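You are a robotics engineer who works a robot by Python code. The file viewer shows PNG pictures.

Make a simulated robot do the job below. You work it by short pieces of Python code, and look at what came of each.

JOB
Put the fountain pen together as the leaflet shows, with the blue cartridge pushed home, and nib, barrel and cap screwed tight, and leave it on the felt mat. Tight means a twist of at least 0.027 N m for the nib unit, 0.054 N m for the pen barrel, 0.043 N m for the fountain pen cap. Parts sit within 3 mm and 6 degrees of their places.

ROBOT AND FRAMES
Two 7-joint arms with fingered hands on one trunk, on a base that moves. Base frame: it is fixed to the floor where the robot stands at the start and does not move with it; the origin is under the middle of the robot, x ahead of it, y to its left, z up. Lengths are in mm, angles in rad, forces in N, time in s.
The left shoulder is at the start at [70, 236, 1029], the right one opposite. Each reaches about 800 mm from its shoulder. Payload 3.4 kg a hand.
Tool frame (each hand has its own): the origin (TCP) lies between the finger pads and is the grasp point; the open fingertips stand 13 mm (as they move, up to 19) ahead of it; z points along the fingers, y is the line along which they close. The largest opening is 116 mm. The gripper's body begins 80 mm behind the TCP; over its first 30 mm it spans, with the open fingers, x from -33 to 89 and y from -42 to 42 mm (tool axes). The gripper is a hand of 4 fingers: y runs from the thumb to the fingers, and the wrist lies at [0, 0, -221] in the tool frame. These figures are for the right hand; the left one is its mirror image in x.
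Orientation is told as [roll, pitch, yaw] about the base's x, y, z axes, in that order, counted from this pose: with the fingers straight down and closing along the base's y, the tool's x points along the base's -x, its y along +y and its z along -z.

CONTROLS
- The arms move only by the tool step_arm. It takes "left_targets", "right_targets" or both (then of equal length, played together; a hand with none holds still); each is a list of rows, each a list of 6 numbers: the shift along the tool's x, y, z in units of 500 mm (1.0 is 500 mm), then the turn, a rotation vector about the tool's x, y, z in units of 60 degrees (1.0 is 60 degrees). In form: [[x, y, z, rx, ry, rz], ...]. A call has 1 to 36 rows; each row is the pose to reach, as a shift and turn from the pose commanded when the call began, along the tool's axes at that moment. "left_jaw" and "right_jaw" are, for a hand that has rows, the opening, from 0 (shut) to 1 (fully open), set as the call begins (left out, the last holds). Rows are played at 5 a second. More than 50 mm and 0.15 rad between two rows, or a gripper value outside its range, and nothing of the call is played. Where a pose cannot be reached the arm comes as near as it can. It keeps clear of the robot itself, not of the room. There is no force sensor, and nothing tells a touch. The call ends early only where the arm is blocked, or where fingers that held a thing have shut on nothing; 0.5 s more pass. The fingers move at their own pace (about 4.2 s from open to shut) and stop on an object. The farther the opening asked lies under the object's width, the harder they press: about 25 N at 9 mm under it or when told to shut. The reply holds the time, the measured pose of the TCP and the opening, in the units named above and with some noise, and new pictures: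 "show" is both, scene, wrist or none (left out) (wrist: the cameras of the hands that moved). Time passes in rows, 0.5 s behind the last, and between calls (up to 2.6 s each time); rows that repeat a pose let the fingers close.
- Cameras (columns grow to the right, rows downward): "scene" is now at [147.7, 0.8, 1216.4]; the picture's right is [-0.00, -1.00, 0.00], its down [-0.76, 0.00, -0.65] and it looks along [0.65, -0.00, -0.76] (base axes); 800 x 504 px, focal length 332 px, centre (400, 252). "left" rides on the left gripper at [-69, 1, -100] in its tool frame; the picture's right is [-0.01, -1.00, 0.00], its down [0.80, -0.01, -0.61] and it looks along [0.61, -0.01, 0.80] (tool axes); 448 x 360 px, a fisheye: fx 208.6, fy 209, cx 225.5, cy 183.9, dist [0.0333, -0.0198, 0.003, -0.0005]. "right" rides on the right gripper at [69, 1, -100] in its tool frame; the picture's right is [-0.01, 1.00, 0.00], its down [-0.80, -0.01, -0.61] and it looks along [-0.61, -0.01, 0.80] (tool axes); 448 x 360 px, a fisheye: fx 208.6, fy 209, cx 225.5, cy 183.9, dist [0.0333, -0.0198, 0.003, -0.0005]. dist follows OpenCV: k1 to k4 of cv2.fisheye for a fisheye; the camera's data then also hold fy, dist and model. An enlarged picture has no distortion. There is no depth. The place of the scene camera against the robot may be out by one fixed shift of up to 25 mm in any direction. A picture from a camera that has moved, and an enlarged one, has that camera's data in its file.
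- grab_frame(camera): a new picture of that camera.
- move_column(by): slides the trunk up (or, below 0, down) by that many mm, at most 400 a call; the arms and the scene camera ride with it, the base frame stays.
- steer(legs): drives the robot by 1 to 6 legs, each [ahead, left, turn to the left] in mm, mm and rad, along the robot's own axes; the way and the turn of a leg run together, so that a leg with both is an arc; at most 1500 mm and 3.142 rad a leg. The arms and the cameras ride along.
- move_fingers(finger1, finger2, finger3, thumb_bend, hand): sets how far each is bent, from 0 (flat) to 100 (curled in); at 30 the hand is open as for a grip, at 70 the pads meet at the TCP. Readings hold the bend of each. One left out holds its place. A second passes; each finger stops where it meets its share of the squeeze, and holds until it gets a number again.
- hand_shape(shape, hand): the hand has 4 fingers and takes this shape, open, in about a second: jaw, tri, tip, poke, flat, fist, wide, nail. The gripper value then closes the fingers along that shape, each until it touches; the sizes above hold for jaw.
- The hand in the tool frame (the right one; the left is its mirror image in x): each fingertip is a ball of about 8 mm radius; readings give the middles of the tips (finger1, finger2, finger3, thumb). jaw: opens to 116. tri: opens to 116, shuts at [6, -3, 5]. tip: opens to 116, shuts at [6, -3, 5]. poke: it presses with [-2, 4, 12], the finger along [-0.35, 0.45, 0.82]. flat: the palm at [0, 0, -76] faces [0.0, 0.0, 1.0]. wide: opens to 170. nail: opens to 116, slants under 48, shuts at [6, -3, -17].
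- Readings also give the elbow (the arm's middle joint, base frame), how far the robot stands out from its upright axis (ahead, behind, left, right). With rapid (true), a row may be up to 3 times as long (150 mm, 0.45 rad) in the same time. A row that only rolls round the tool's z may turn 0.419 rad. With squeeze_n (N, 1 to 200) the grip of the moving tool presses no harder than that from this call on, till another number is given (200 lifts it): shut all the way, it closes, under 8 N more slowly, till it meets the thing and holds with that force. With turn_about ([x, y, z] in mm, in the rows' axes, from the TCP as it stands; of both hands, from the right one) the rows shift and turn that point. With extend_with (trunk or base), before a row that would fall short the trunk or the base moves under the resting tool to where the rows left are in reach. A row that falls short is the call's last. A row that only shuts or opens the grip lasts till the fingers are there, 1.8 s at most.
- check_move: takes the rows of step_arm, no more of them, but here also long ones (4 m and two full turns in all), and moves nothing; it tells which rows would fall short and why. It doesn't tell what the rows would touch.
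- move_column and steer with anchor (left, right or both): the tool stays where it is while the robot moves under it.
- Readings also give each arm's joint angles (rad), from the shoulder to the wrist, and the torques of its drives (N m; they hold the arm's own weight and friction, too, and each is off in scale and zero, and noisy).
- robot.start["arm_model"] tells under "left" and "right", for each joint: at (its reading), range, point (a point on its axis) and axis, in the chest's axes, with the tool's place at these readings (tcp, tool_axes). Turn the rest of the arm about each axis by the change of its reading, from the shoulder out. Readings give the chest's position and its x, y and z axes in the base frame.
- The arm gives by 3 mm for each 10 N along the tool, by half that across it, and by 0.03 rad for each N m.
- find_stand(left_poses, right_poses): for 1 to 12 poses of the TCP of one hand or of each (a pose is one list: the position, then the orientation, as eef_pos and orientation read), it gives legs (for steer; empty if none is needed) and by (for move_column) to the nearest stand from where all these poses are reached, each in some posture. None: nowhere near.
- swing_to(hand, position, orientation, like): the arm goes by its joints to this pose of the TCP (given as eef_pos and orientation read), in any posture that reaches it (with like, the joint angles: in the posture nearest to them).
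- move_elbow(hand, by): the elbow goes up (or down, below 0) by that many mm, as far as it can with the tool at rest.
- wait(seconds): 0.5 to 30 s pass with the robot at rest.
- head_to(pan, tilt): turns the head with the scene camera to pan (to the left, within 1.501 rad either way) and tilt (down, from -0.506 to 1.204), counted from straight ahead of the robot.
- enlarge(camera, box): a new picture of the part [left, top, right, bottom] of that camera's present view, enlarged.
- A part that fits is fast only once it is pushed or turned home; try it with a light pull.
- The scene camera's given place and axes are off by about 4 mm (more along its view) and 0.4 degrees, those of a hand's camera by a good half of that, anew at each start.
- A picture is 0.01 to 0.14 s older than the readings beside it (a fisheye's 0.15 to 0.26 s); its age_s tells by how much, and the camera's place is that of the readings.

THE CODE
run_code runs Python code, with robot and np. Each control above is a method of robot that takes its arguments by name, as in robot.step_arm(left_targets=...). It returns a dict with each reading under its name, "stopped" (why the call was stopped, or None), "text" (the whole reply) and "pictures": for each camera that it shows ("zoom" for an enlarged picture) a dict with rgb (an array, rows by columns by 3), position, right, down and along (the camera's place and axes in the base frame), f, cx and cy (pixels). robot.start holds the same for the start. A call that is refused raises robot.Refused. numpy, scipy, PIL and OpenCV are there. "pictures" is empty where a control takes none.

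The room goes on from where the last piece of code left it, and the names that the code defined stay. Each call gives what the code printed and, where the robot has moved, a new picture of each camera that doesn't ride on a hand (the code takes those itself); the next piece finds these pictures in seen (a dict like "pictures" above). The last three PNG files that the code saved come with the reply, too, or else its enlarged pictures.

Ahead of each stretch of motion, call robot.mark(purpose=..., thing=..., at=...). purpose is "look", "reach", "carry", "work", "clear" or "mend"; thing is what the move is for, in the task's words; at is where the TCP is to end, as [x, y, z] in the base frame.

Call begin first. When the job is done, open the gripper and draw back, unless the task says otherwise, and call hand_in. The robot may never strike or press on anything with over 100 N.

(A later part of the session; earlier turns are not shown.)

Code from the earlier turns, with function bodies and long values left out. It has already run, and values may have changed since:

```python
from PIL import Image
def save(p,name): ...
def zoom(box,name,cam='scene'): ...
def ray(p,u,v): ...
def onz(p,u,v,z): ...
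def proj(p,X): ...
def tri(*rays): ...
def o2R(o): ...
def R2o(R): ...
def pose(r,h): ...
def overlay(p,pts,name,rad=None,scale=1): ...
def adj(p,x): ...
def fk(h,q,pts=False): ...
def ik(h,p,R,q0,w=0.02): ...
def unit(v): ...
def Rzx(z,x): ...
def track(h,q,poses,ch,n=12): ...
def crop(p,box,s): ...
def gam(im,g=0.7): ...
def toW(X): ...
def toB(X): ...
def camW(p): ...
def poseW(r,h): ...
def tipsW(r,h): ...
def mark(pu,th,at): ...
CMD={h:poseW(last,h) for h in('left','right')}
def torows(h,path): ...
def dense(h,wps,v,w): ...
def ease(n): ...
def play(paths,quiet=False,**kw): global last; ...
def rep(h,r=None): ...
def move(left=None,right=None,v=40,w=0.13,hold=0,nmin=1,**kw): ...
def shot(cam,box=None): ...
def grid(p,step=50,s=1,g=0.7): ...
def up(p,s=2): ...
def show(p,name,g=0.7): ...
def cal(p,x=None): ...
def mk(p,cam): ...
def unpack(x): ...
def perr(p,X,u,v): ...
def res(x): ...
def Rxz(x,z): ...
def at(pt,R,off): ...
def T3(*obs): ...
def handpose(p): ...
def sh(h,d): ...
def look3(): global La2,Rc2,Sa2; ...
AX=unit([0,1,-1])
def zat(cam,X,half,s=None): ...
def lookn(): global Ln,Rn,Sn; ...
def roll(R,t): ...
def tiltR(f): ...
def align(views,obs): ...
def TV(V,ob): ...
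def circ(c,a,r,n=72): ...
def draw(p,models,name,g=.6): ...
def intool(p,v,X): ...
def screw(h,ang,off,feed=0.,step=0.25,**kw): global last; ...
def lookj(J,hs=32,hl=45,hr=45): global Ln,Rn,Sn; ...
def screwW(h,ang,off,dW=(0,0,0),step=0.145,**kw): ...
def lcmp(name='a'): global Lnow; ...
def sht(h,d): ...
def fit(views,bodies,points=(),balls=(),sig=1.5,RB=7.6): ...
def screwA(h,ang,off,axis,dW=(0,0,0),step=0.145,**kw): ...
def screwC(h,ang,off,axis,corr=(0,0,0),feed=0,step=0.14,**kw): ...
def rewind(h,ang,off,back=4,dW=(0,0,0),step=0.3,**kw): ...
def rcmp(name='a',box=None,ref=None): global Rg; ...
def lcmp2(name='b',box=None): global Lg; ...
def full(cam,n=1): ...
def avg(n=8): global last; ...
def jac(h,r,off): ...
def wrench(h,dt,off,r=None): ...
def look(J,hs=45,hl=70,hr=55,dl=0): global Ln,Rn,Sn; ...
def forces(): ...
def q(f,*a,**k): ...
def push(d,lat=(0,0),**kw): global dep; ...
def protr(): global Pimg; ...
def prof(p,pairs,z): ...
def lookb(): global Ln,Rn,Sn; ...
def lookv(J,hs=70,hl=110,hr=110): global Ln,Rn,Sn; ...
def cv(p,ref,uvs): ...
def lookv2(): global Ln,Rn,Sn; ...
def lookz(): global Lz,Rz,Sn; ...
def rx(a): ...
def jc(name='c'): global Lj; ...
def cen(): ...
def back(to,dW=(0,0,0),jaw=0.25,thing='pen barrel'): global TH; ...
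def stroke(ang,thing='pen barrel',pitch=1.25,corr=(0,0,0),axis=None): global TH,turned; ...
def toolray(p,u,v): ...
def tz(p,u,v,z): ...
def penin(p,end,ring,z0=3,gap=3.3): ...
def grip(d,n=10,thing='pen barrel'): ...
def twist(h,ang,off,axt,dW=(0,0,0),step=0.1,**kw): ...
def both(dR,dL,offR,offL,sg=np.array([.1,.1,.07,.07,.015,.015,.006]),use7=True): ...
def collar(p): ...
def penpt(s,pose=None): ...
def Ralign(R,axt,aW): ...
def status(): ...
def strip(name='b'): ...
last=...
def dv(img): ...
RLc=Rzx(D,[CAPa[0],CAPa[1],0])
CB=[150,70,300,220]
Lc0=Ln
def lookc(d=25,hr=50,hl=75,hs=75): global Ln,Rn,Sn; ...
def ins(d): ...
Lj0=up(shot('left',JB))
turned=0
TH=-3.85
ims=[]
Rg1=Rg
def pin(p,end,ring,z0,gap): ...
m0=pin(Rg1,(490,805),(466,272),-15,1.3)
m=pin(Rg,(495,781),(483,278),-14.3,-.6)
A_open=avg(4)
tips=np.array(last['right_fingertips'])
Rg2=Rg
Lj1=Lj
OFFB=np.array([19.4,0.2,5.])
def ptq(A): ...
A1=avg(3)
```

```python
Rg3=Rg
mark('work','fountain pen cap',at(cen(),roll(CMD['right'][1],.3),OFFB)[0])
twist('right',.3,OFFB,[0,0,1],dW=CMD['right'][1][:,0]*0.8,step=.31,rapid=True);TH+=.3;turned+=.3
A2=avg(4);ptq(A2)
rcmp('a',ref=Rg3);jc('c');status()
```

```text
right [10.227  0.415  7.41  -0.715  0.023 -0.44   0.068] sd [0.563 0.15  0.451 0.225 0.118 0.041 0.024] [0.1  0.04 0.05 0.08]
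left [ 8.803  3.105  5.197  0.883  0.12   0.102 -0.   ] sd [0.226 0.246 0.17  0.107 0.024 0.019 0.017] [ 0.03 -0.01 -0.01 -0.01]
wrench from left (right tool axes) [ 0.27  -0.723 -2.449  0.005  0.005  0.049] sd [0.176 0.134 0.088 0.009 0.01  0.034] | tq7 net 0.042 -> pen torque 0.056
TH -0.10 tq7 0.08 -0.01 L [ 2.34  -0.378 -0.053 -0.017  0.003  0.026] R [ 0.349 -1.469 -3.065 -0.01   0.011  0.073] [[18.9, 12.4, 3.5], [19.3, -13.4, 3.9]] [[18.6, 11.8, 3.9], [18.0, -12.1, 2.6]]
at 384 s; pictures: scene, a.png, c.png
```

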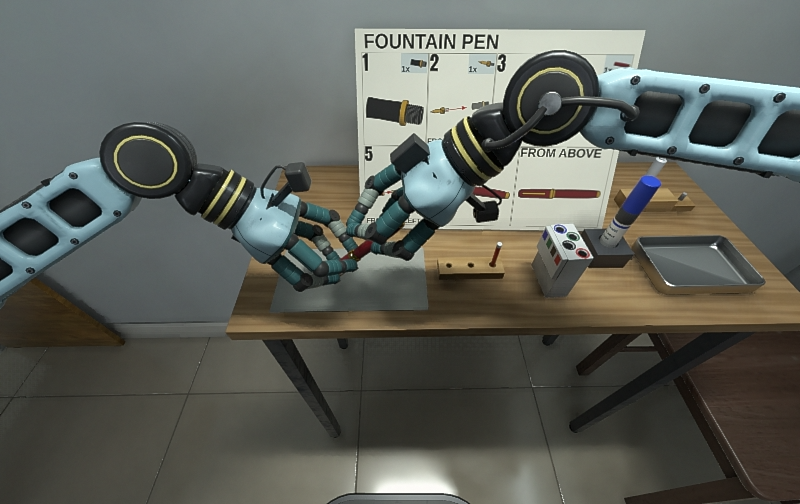

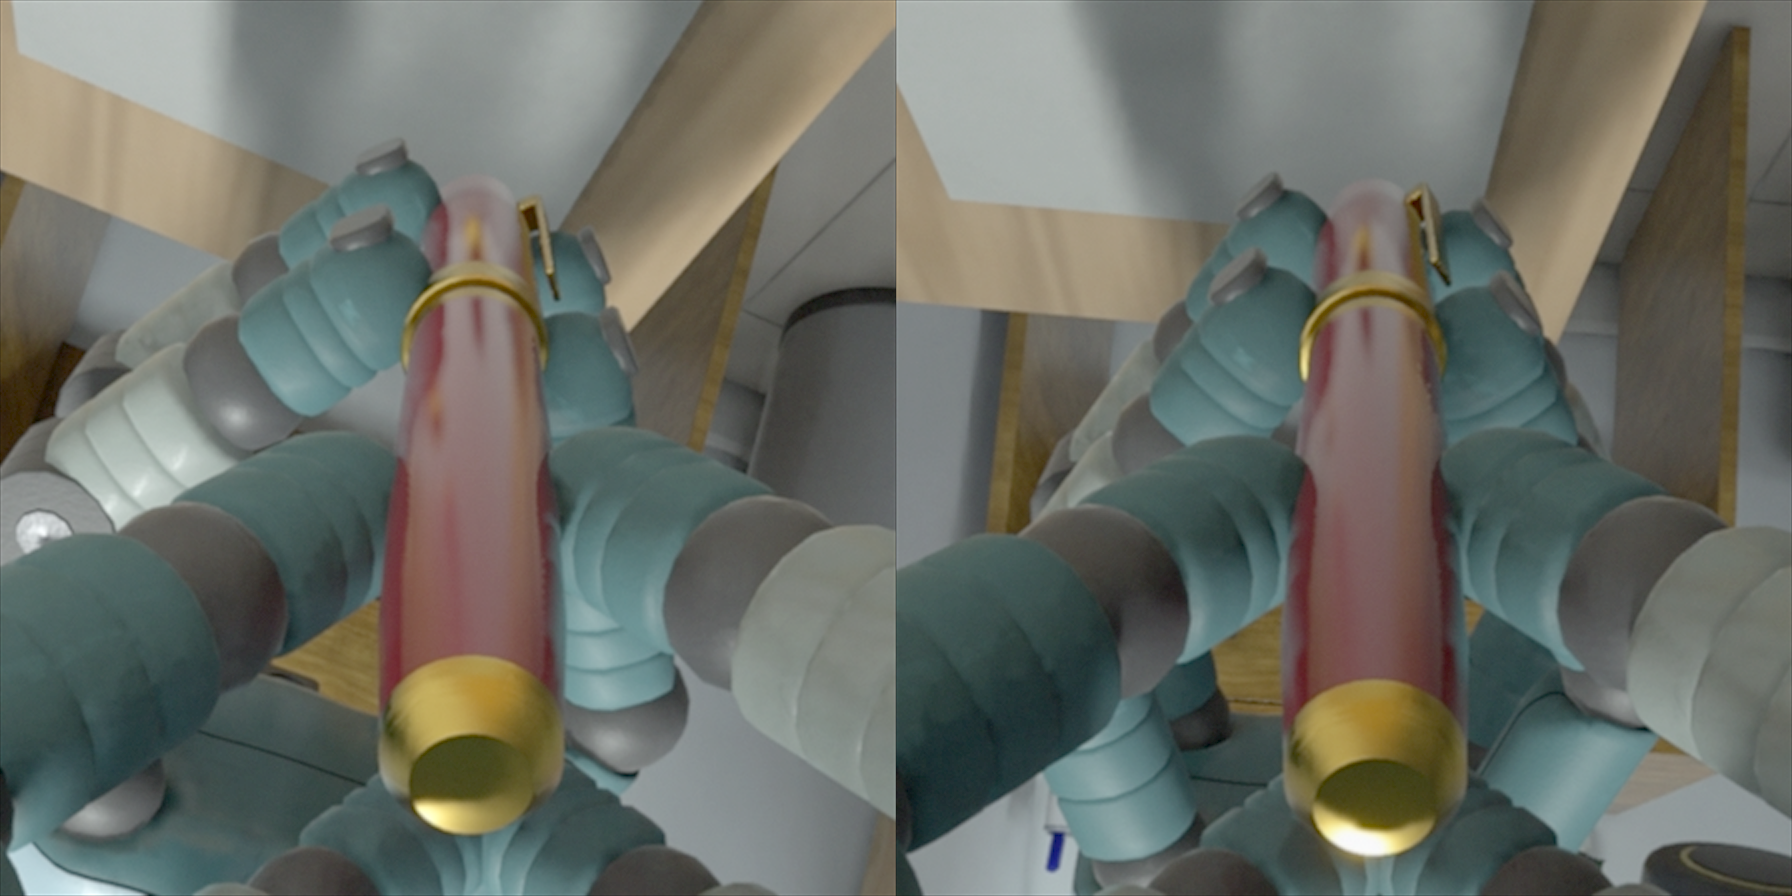

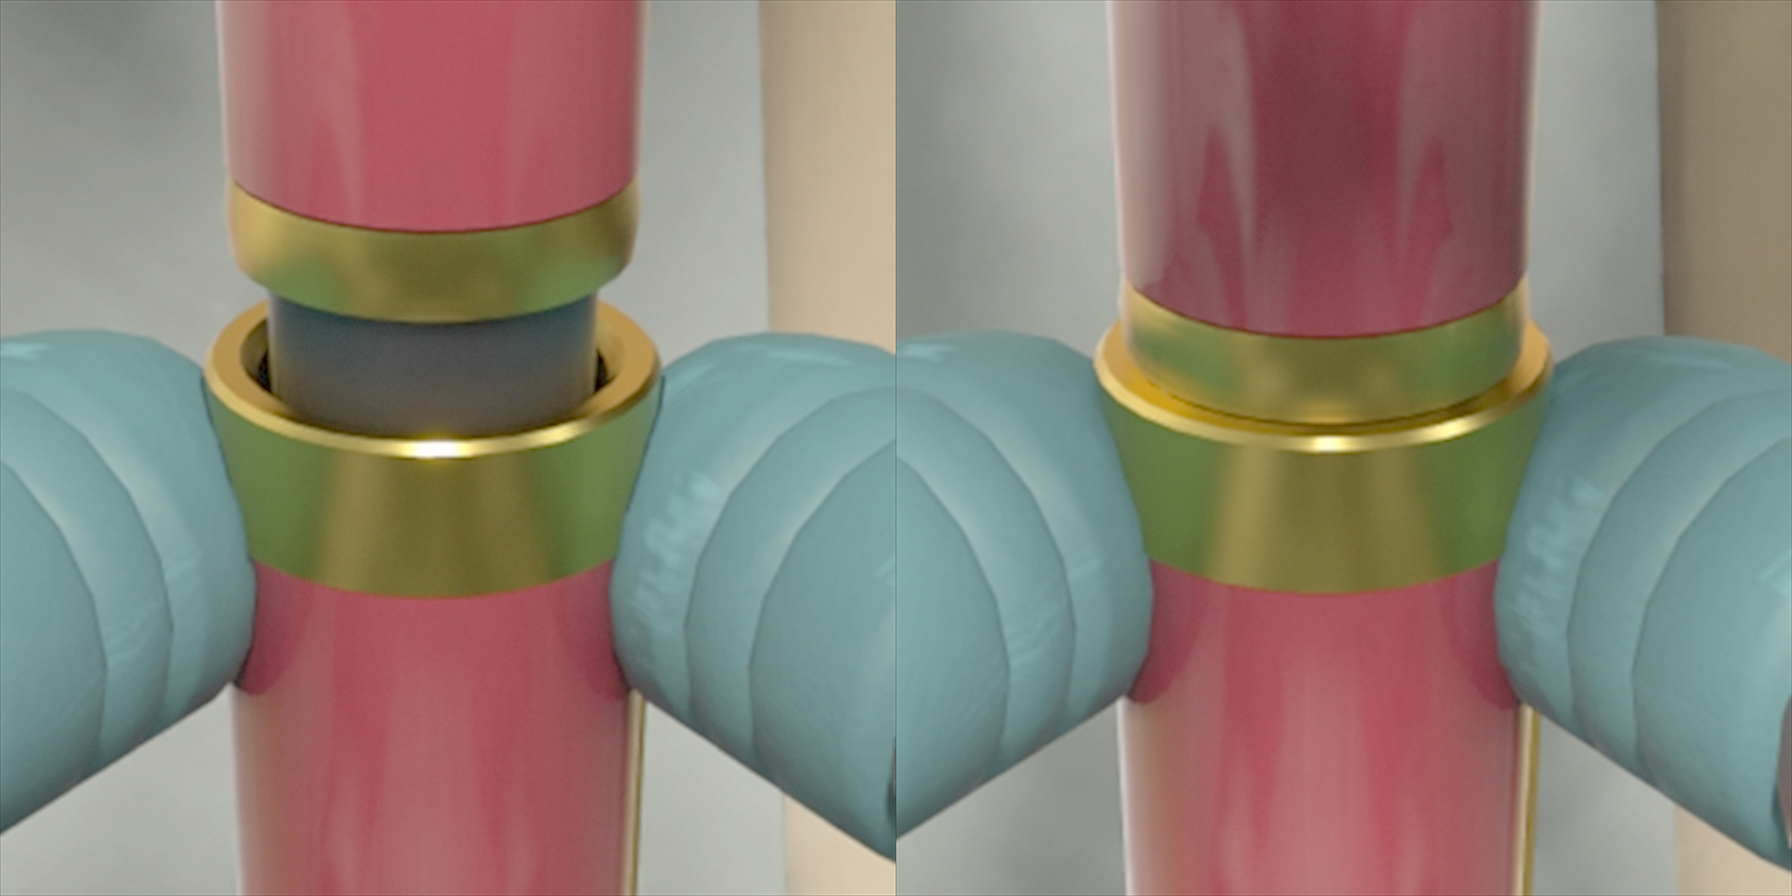

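```python
Rg3=Rg;Lj2=Lj
mark('work','fountain pen cap',at(cen(),roll(CMD['right'][1],.28),OFFB)[0])
twist('right',.28,OFFB,[0,0,1],dW=CMD['right'][1][:,0]*0.2+AX*0.5,step=.31,rapid=True);TH+=.28;turned+=.28
A3=avg(5);ptq(A3)
rcmp('a',ref=Rg3);jc('c');status()
```

```text
right [10.358  0.502  6.878 -0.87   0.072 -0.472  0.074] sd [0.114 0.085 0.14  0.135 0.016 0.016 0.008] [0.08 0.08 0.07 0.06 0.08]
left [9.068 2.908 5.434 1.064 0.266 0.33  0.014] sd [0.225 0.279 0.046 0.108 0.012 0.023 0.016] [ 0.04  0.01  0.01 -0.01  0.02]
wrench from left (right tool axes) [ 0.077 -0.595 -1.267  0.009  0.001  0.026] sd [0.164 0.148 0.088 0.009 0.01  0.034] | tq7 net 0.041 -> pen torque 0.053
TH 0.18 tq7 0.08 0.02 L [ 1.178 -0.576 -0.495 -0.052  0.004  0.001] R [-0.066 -1.786 -2.77  -0.007  0.014  0.079] [[18.9, 12.4, 3.5], [19.3, -13.4, 3.9]] [[18.6, 11.8, 3.9], [18.7, -12.0, 3.4]]
at 387 s; pictures: scene, a.png, c.png
```

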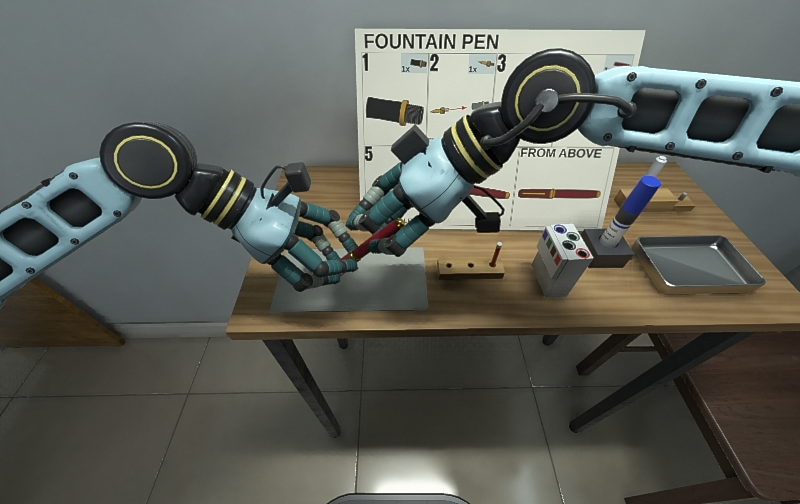

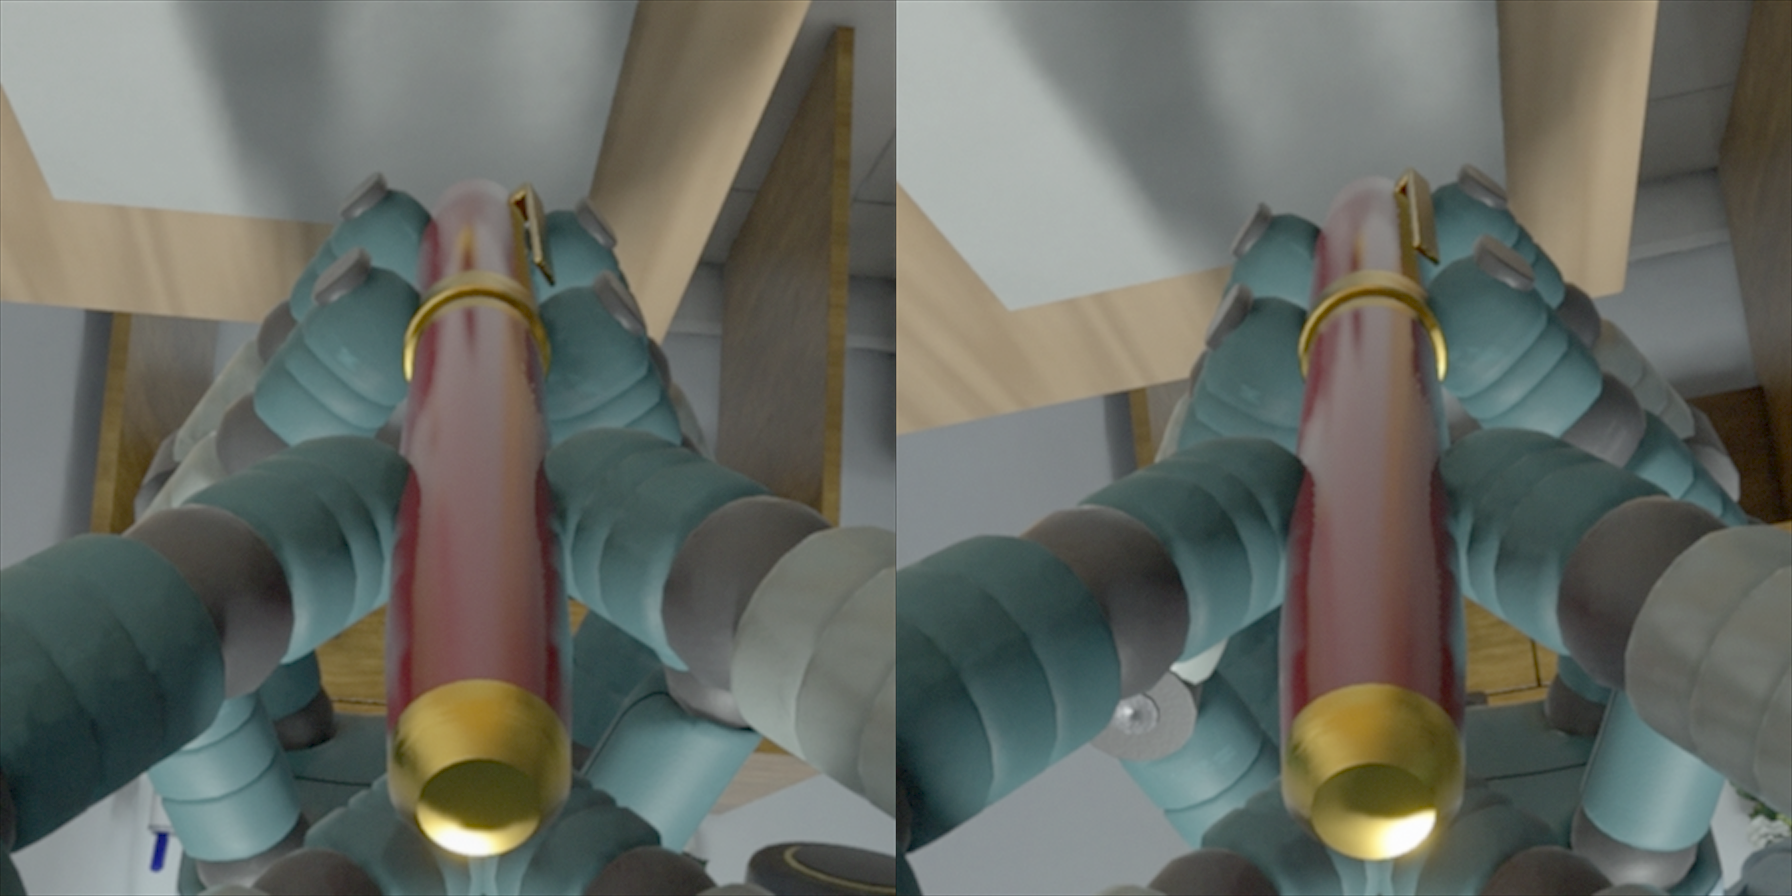

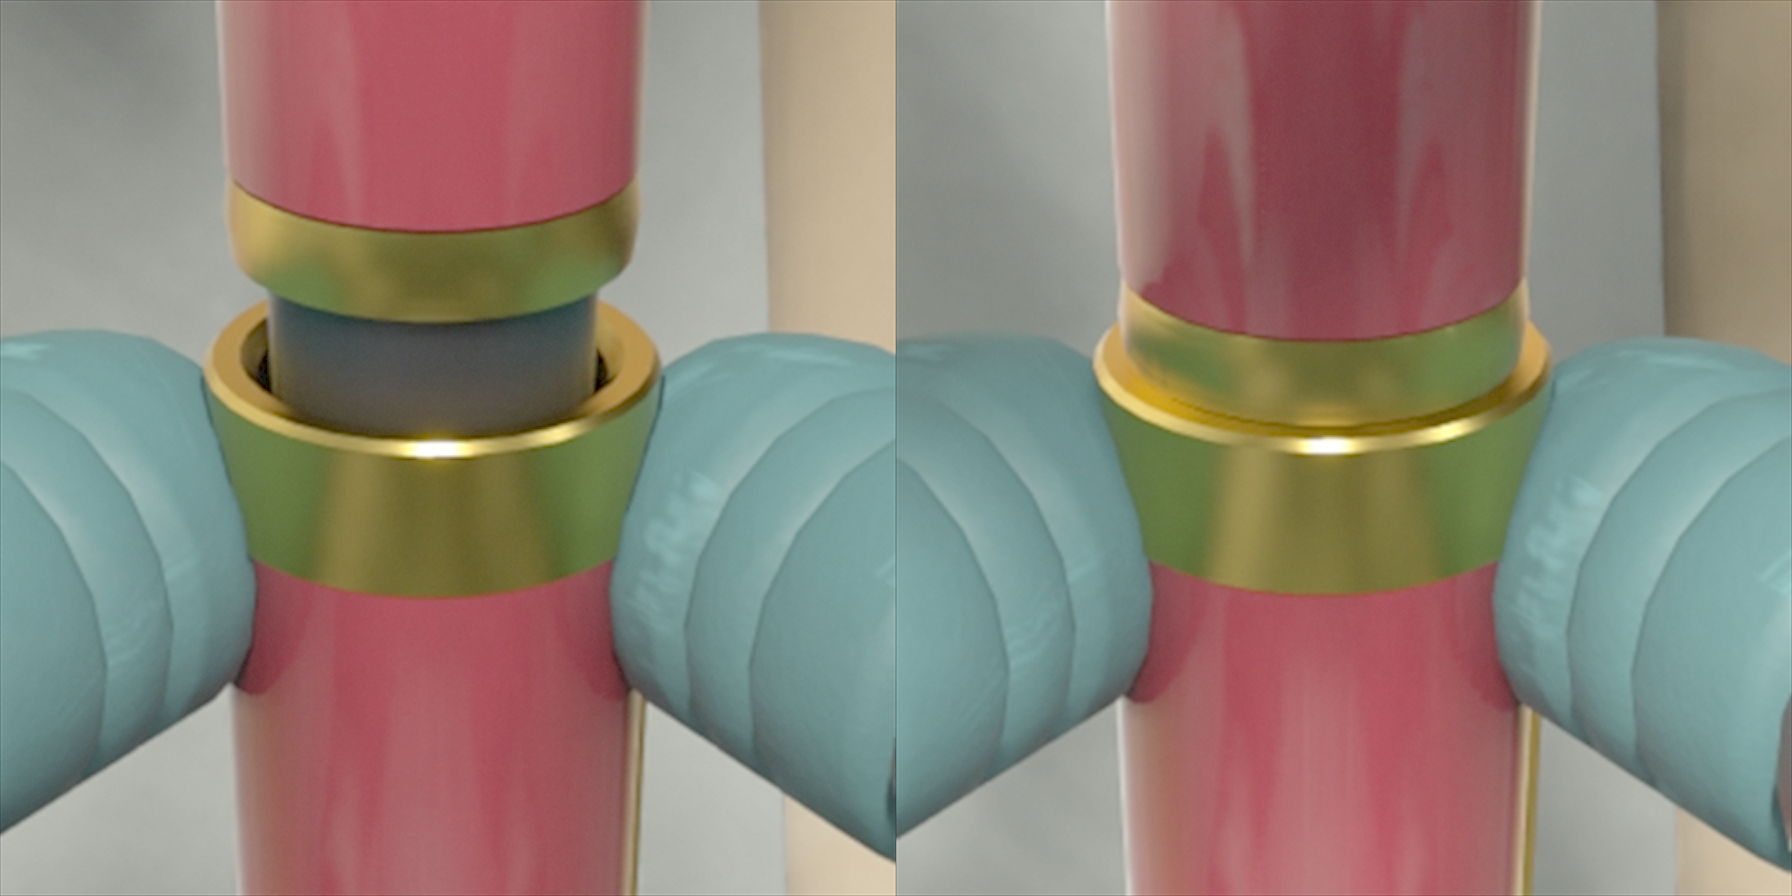

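```python
from scipy.ndimage import gaussian_filter1d as g1
def edges(rgb):
    a=rgb.astype(float);s=(a[...,1]+2)/(a[...,0]+a[...,1]+4)
    out=[]
    for (v0,v1,sg) in((200,380,1),(540,640,-1)):
        us=np.arange(300,560,6);vs=[]
        for u in us:
            p=g1(s[v0:v1,u-3:u+3].mean(1),2.0,order=1)*sg;i=p[3:-3].argmax()+3
            w=np.clip(p[i-3:i+4],0,None)**2;vs.append(v0+(w*np.arange(i-3,i+4)).sum()/w.sum())
        c=np.polyfit(us,vs,2);u0=-c[1]/2/c[0];out+= [u0,np.polyval(c,u0)]
    # bright rim
    return np.array(out+[out[3]-out[1]])
print(len(ims))
for n,im in [('0',Lj0['rgb'])]+[(str(t),i) for t,i in zip([6.15,9.75,12.05,12.65,12.95,13.23],ims)]+[('12.05b',Lj1['rgb']),('12.95b',Lj2['rgb']),('13.23b',Lj['rgb'])]:
    print(n,edges(im).round(2))
```

```text
6
0 [434.92 233.72 431.22 596.09 362.37]
6.15 [450.86 282.41 444.49 589.95 307.54]
9.75 [432.06 307.21 430.35 585.03 277.82]
12.05 [443.53 332.74 437.73 588.21 255.47]
12.65 [425.84 335.44 425.93 588.34 252.9 ]
12.95 [430.17 339.24 427.29 592.46 253.22]
13.23 [429.09 342.29 426.19 593.78 251.49]
12.05b [438.47 333.34 434.32 588.95 255.61]
12.95b [430.1  339.26 427.6  592.49 253.24]
13.23b [429.21 342.31 426.4  593.83 251.52]
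at 387 s; pictures: none, as the robot has not moved
```

```python
def tw(a,dx=0,dz=0,n=5):
    global TH,turned,Rg3
    Rg3=Rg
    mark('work','fountain pen cap',at(cen(),roll(CMD['right'][1],a),OFFB)[0])
    twist('right',a,OFFB,[0,0,1],dW=CMD['right'][1][:,0]*dx+AX*dz,step=.41,rapid=True);TH+=a;turned+=a
    A=avg(n);ptq(A)
    rcmp('a',ref=Rg3);jc('c');status();print(edges(Lj['rgb']).round(2));return A
A4=tw(.4,.2,.3)
```

```text
right [10.626  0.02   7.02  -0.84   0.268 -0.586  0.132] sd [0.193 0.177 0.15  0.069 0.035 0.033 0.015] [0.16 0.12 0.12 0.13 0.13]
left [8.938 2.736 5.41  1.07  0.262 0.49  0.002] sd [0.2   0.166 0.076 0.072 0.013 0.027 0.01 ] [-0.01  0.    0.    0.02  0.  ]
wrench from left (right tool axes) [-0.67  -0.065 -0.595 -0.007 -0.001  0.094] sd [0.143 0.17  0.088 0.009 0.01  0.035] | tq7 net 0.089 -> pen torque 0.090
TH 0.58 tq7 0.13 0.0 L [ 0.629 -0.136  0.29  -0.026  0.005  0.012] R [-0.999 -0.804 -3.096 -0.004  0.015  0.111] [[18.9, 12.4, 3.5], [19.1, -11.0, 3.0]] [[18.6, 11.8, 3.9], [17.8, -12.4, 3.4]]
[408.53 321.01 434.42 562.89 241.88]
at 390 s; pictures: scene, a.png, c.png
```

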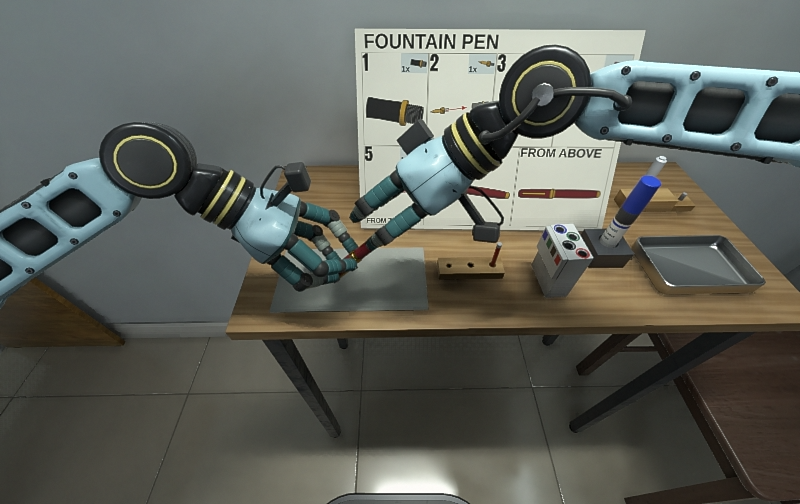

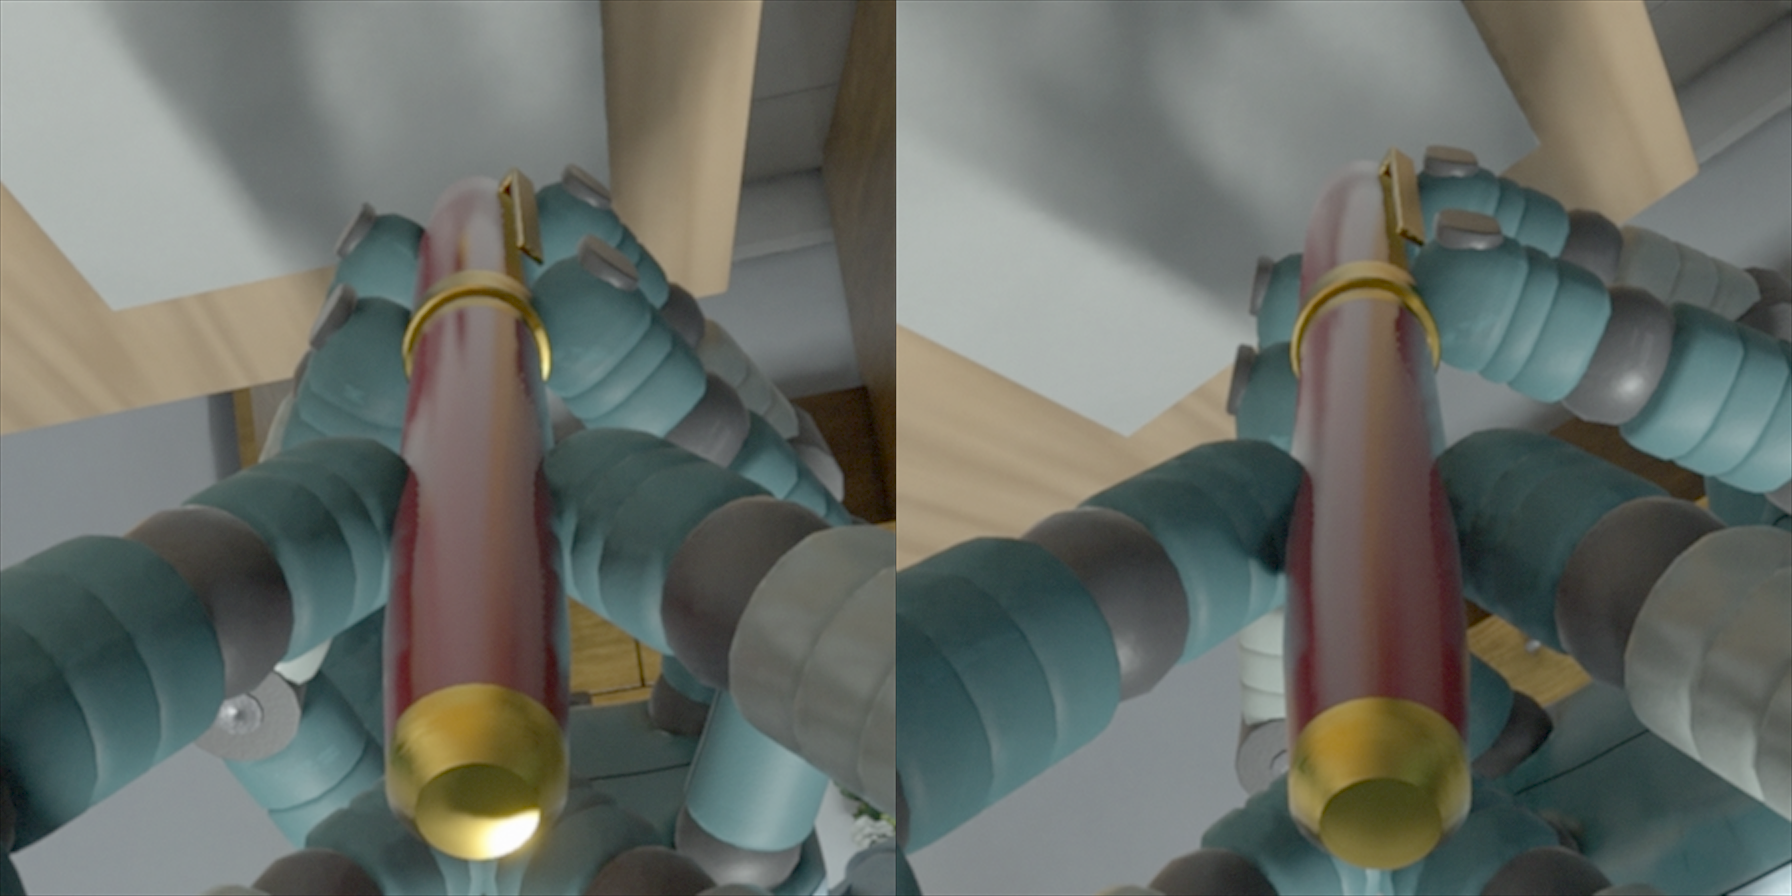

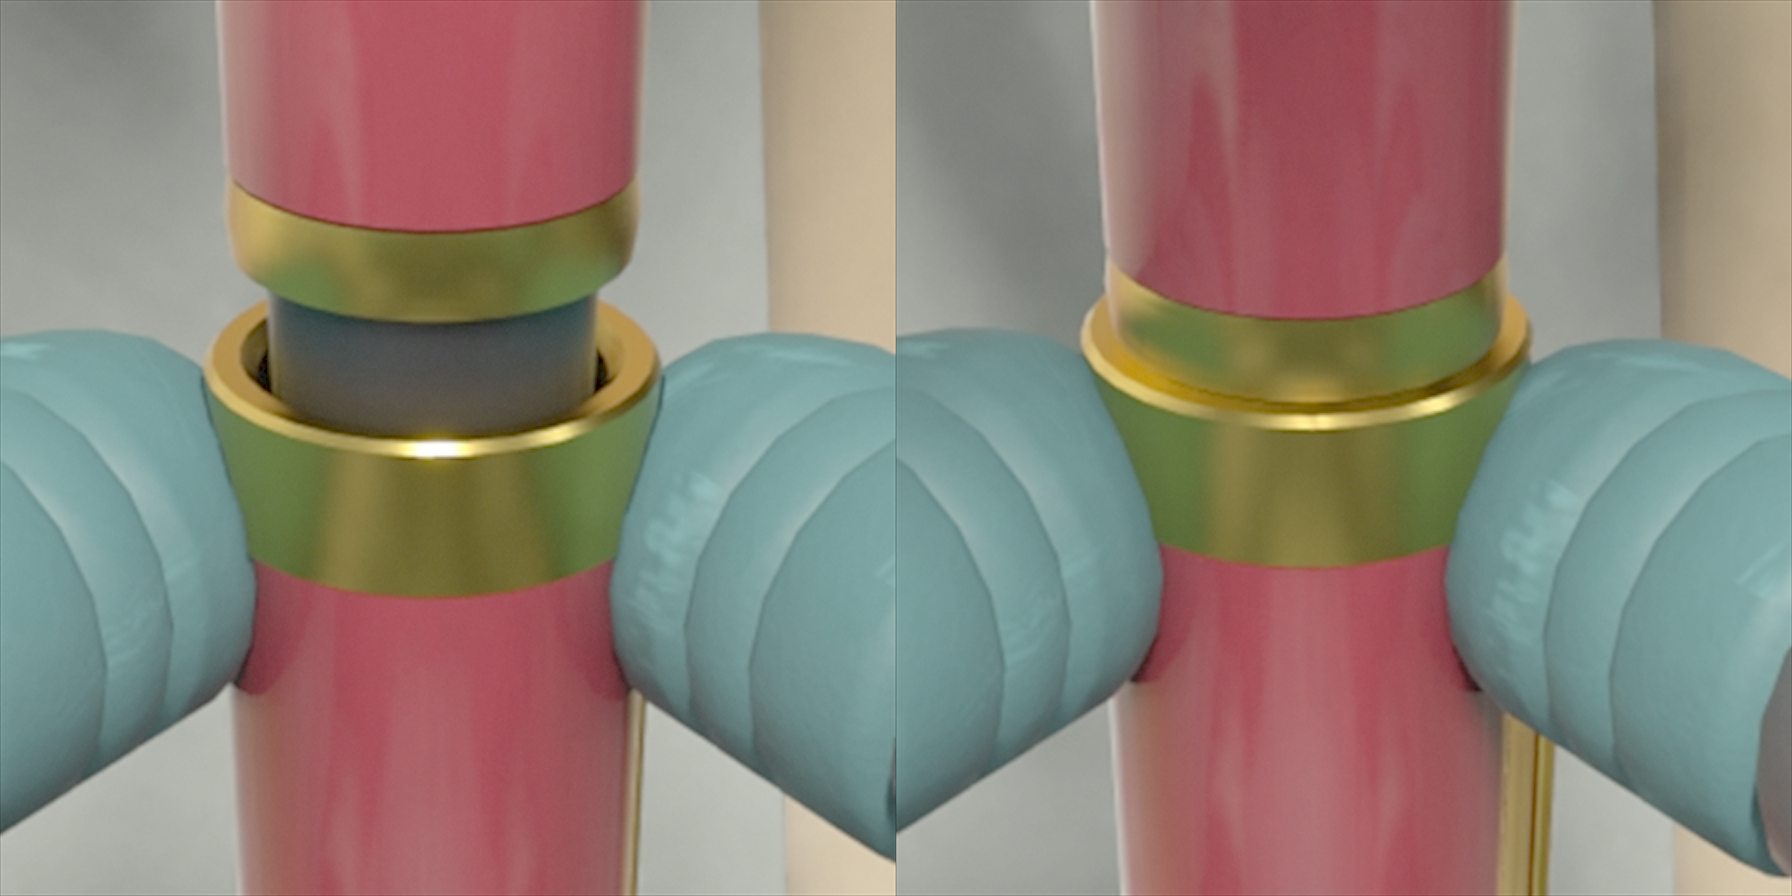

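```python
Rg3=Rg
mark('work','fountain pen cap',at(cen(),roll(CMD['right'][1],-.17),OFFB)[0])
twist('right',-.17,OFFB,[0,0,1],dW=-CMD['left'][1][:,2]*1.0,step=.06);TH-=.17
A5=avg(2);ptq(A5)
rcmp('a',ref=Rg3);jc('c');status();print(edges(Lj['rgb']).round(2),last['left_fingertips'])
```

```text
right [10.445 -0.25   7.03  -0.295  0.34  -0.535  0.08 ] sd [0.195 0.1   0.    0.025 0.01  0.025 0.02 ] [0.1  0.06]
left [9.195 2.695 5.595 0.905 0.26  0.595 0.04 ] sd [0.095 0.065 0.045 0.005 0.04  0.005 0.01 ] [0.05 0.03]
wrench from left (right tool axes) [-0.204  0.254 -0.316 -0.006 -0.001  0.041] sd [0.152 0.162 0.088 0.009 0.01  0.034] | tq7 net 0.041 -> pen torque 0.036
TH 0.41 tq7 0.06 0.03 L [ 0.376  0.365  0.231 -0.045  0.001 -0.025] R [-0.792 -0.099 -1.915 -0.007  0.013  0.028] [[18.9, 12.4, 3.5], [18.8, -11.9, 3.1]] [[18.6, 11.8, 3.9], [19.5, -12.2, 3.8]]
[424.15 324.09 421.21 569.01 244.92] [[-19.5, 12.3, 3.6], [18.9, 12.4, 3.5], [18.8, -11.9, 3.1], [-19.1, -12.8, 3.9]]
at 391 s; pictures: scene, a.png, c.png
```

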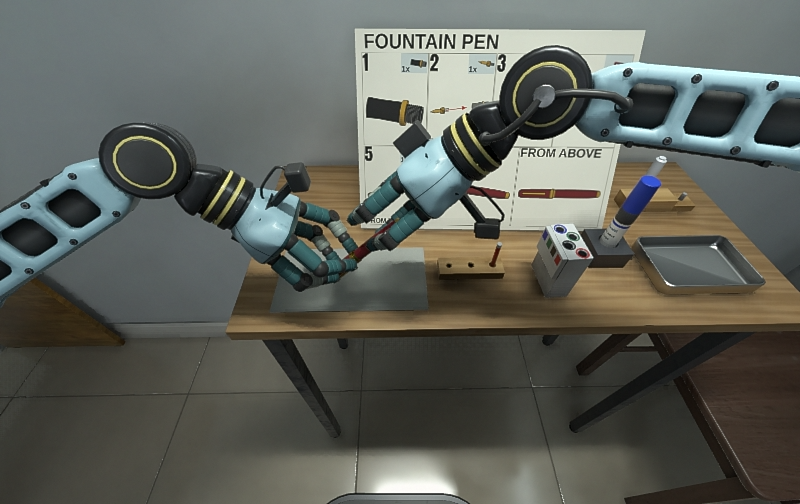

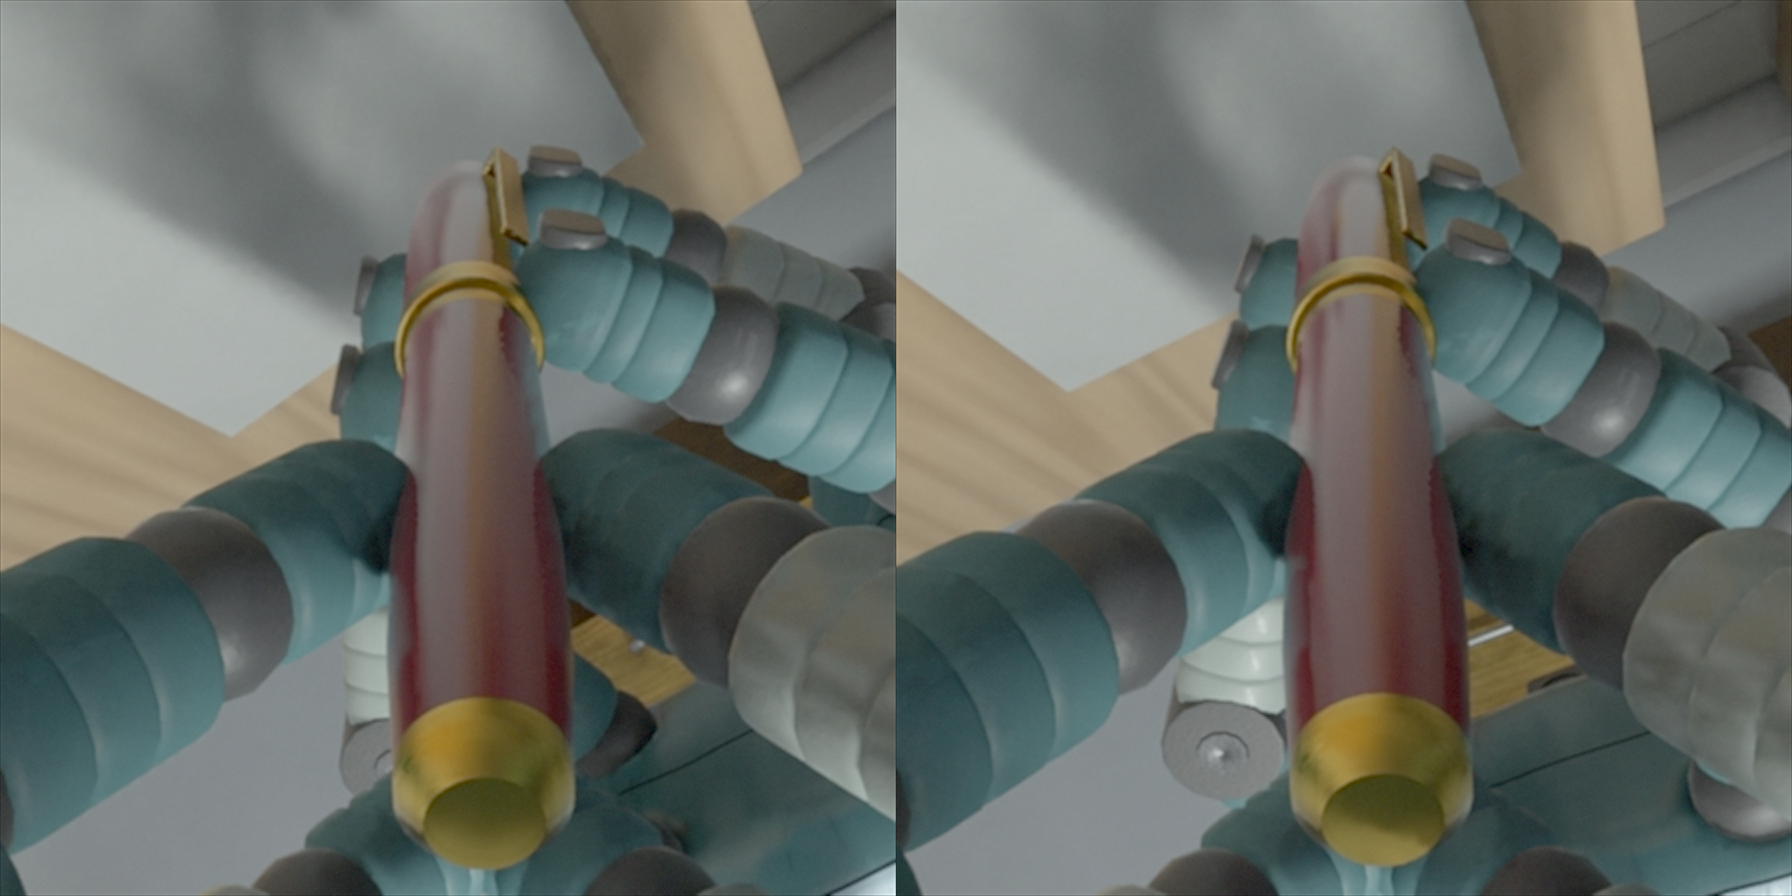

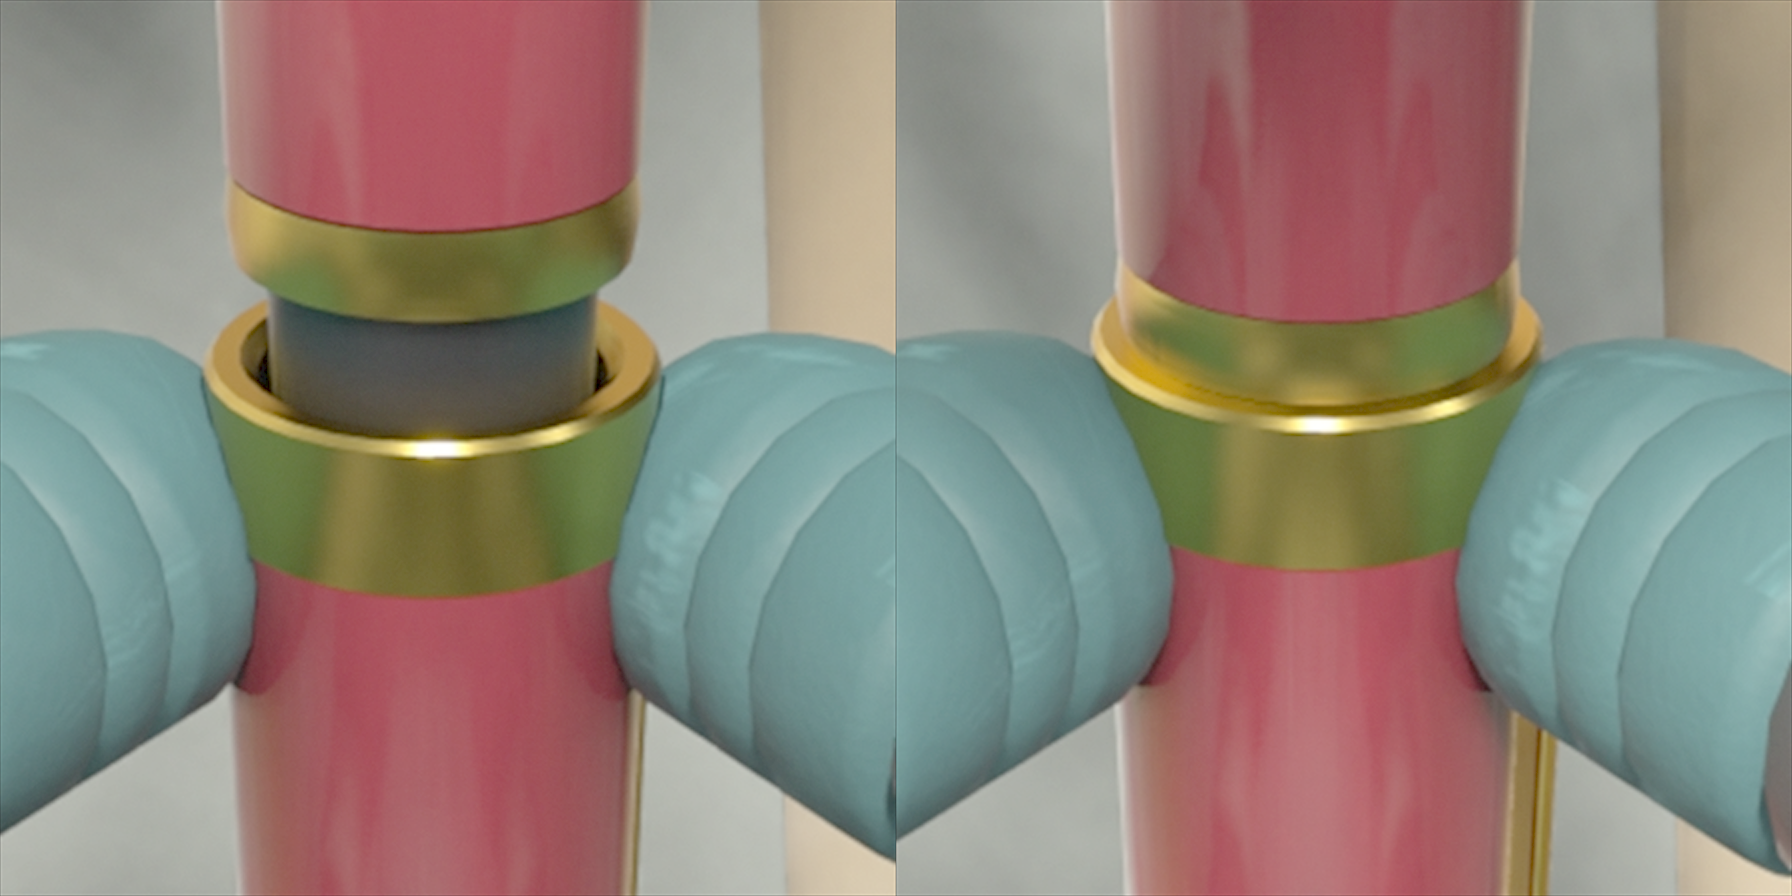

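```python
Lc1=up(shot('left',CB))
q(move,left=[CMD['left']],left_jaw=0,squeeze_n=10)
Rg3=Rg;rcmp('a',ref=Rg3);jc('c');print(edges(Lj['rgb']).round(2),last['left_fingertips'],forces())
Lc2=up(shot('left',CB));Image.fromarray(gam(np.hstack([Lc0['rgb'],Lc2['rgb']]),.55)).save('b.png')
print(CMD['left'],RLc,last['left_joint angles'] if 'left_joint angles' in last else [k for k in last])
```

```text
[439.31 322.87 436.78 567.64 244.77] [[-19.5, 12.3, 3.6], [18.9, 12.4, 3.5], [19.1, -12.8, 3.6], [-18.8, -12.8, 5.2]] (array([ 0.335, -0.173,  0.482, -0.026,  0.004,  0.003]), array([-1.091, -0.706, -2.589, -0.009,  0.012,  0.06 ]))
(array([409.   ,  77.627, 859.868]), array([[-0.   ,  1.   ,  0.   ],
       [ 0.707,  0.   , -0.707],
       [-0.707, -0.   , -0.707]])) [[-0.024  1.     0.   ]
 [ 1.     0.024  0.   ]
 [ 0.     0.    -1.   ]] [0.922, 0.984, -0.86, 2.084, 1.796, -1.216, 0.927]
at 392 s; pictures: scene, a.png, c.png, b.png
```

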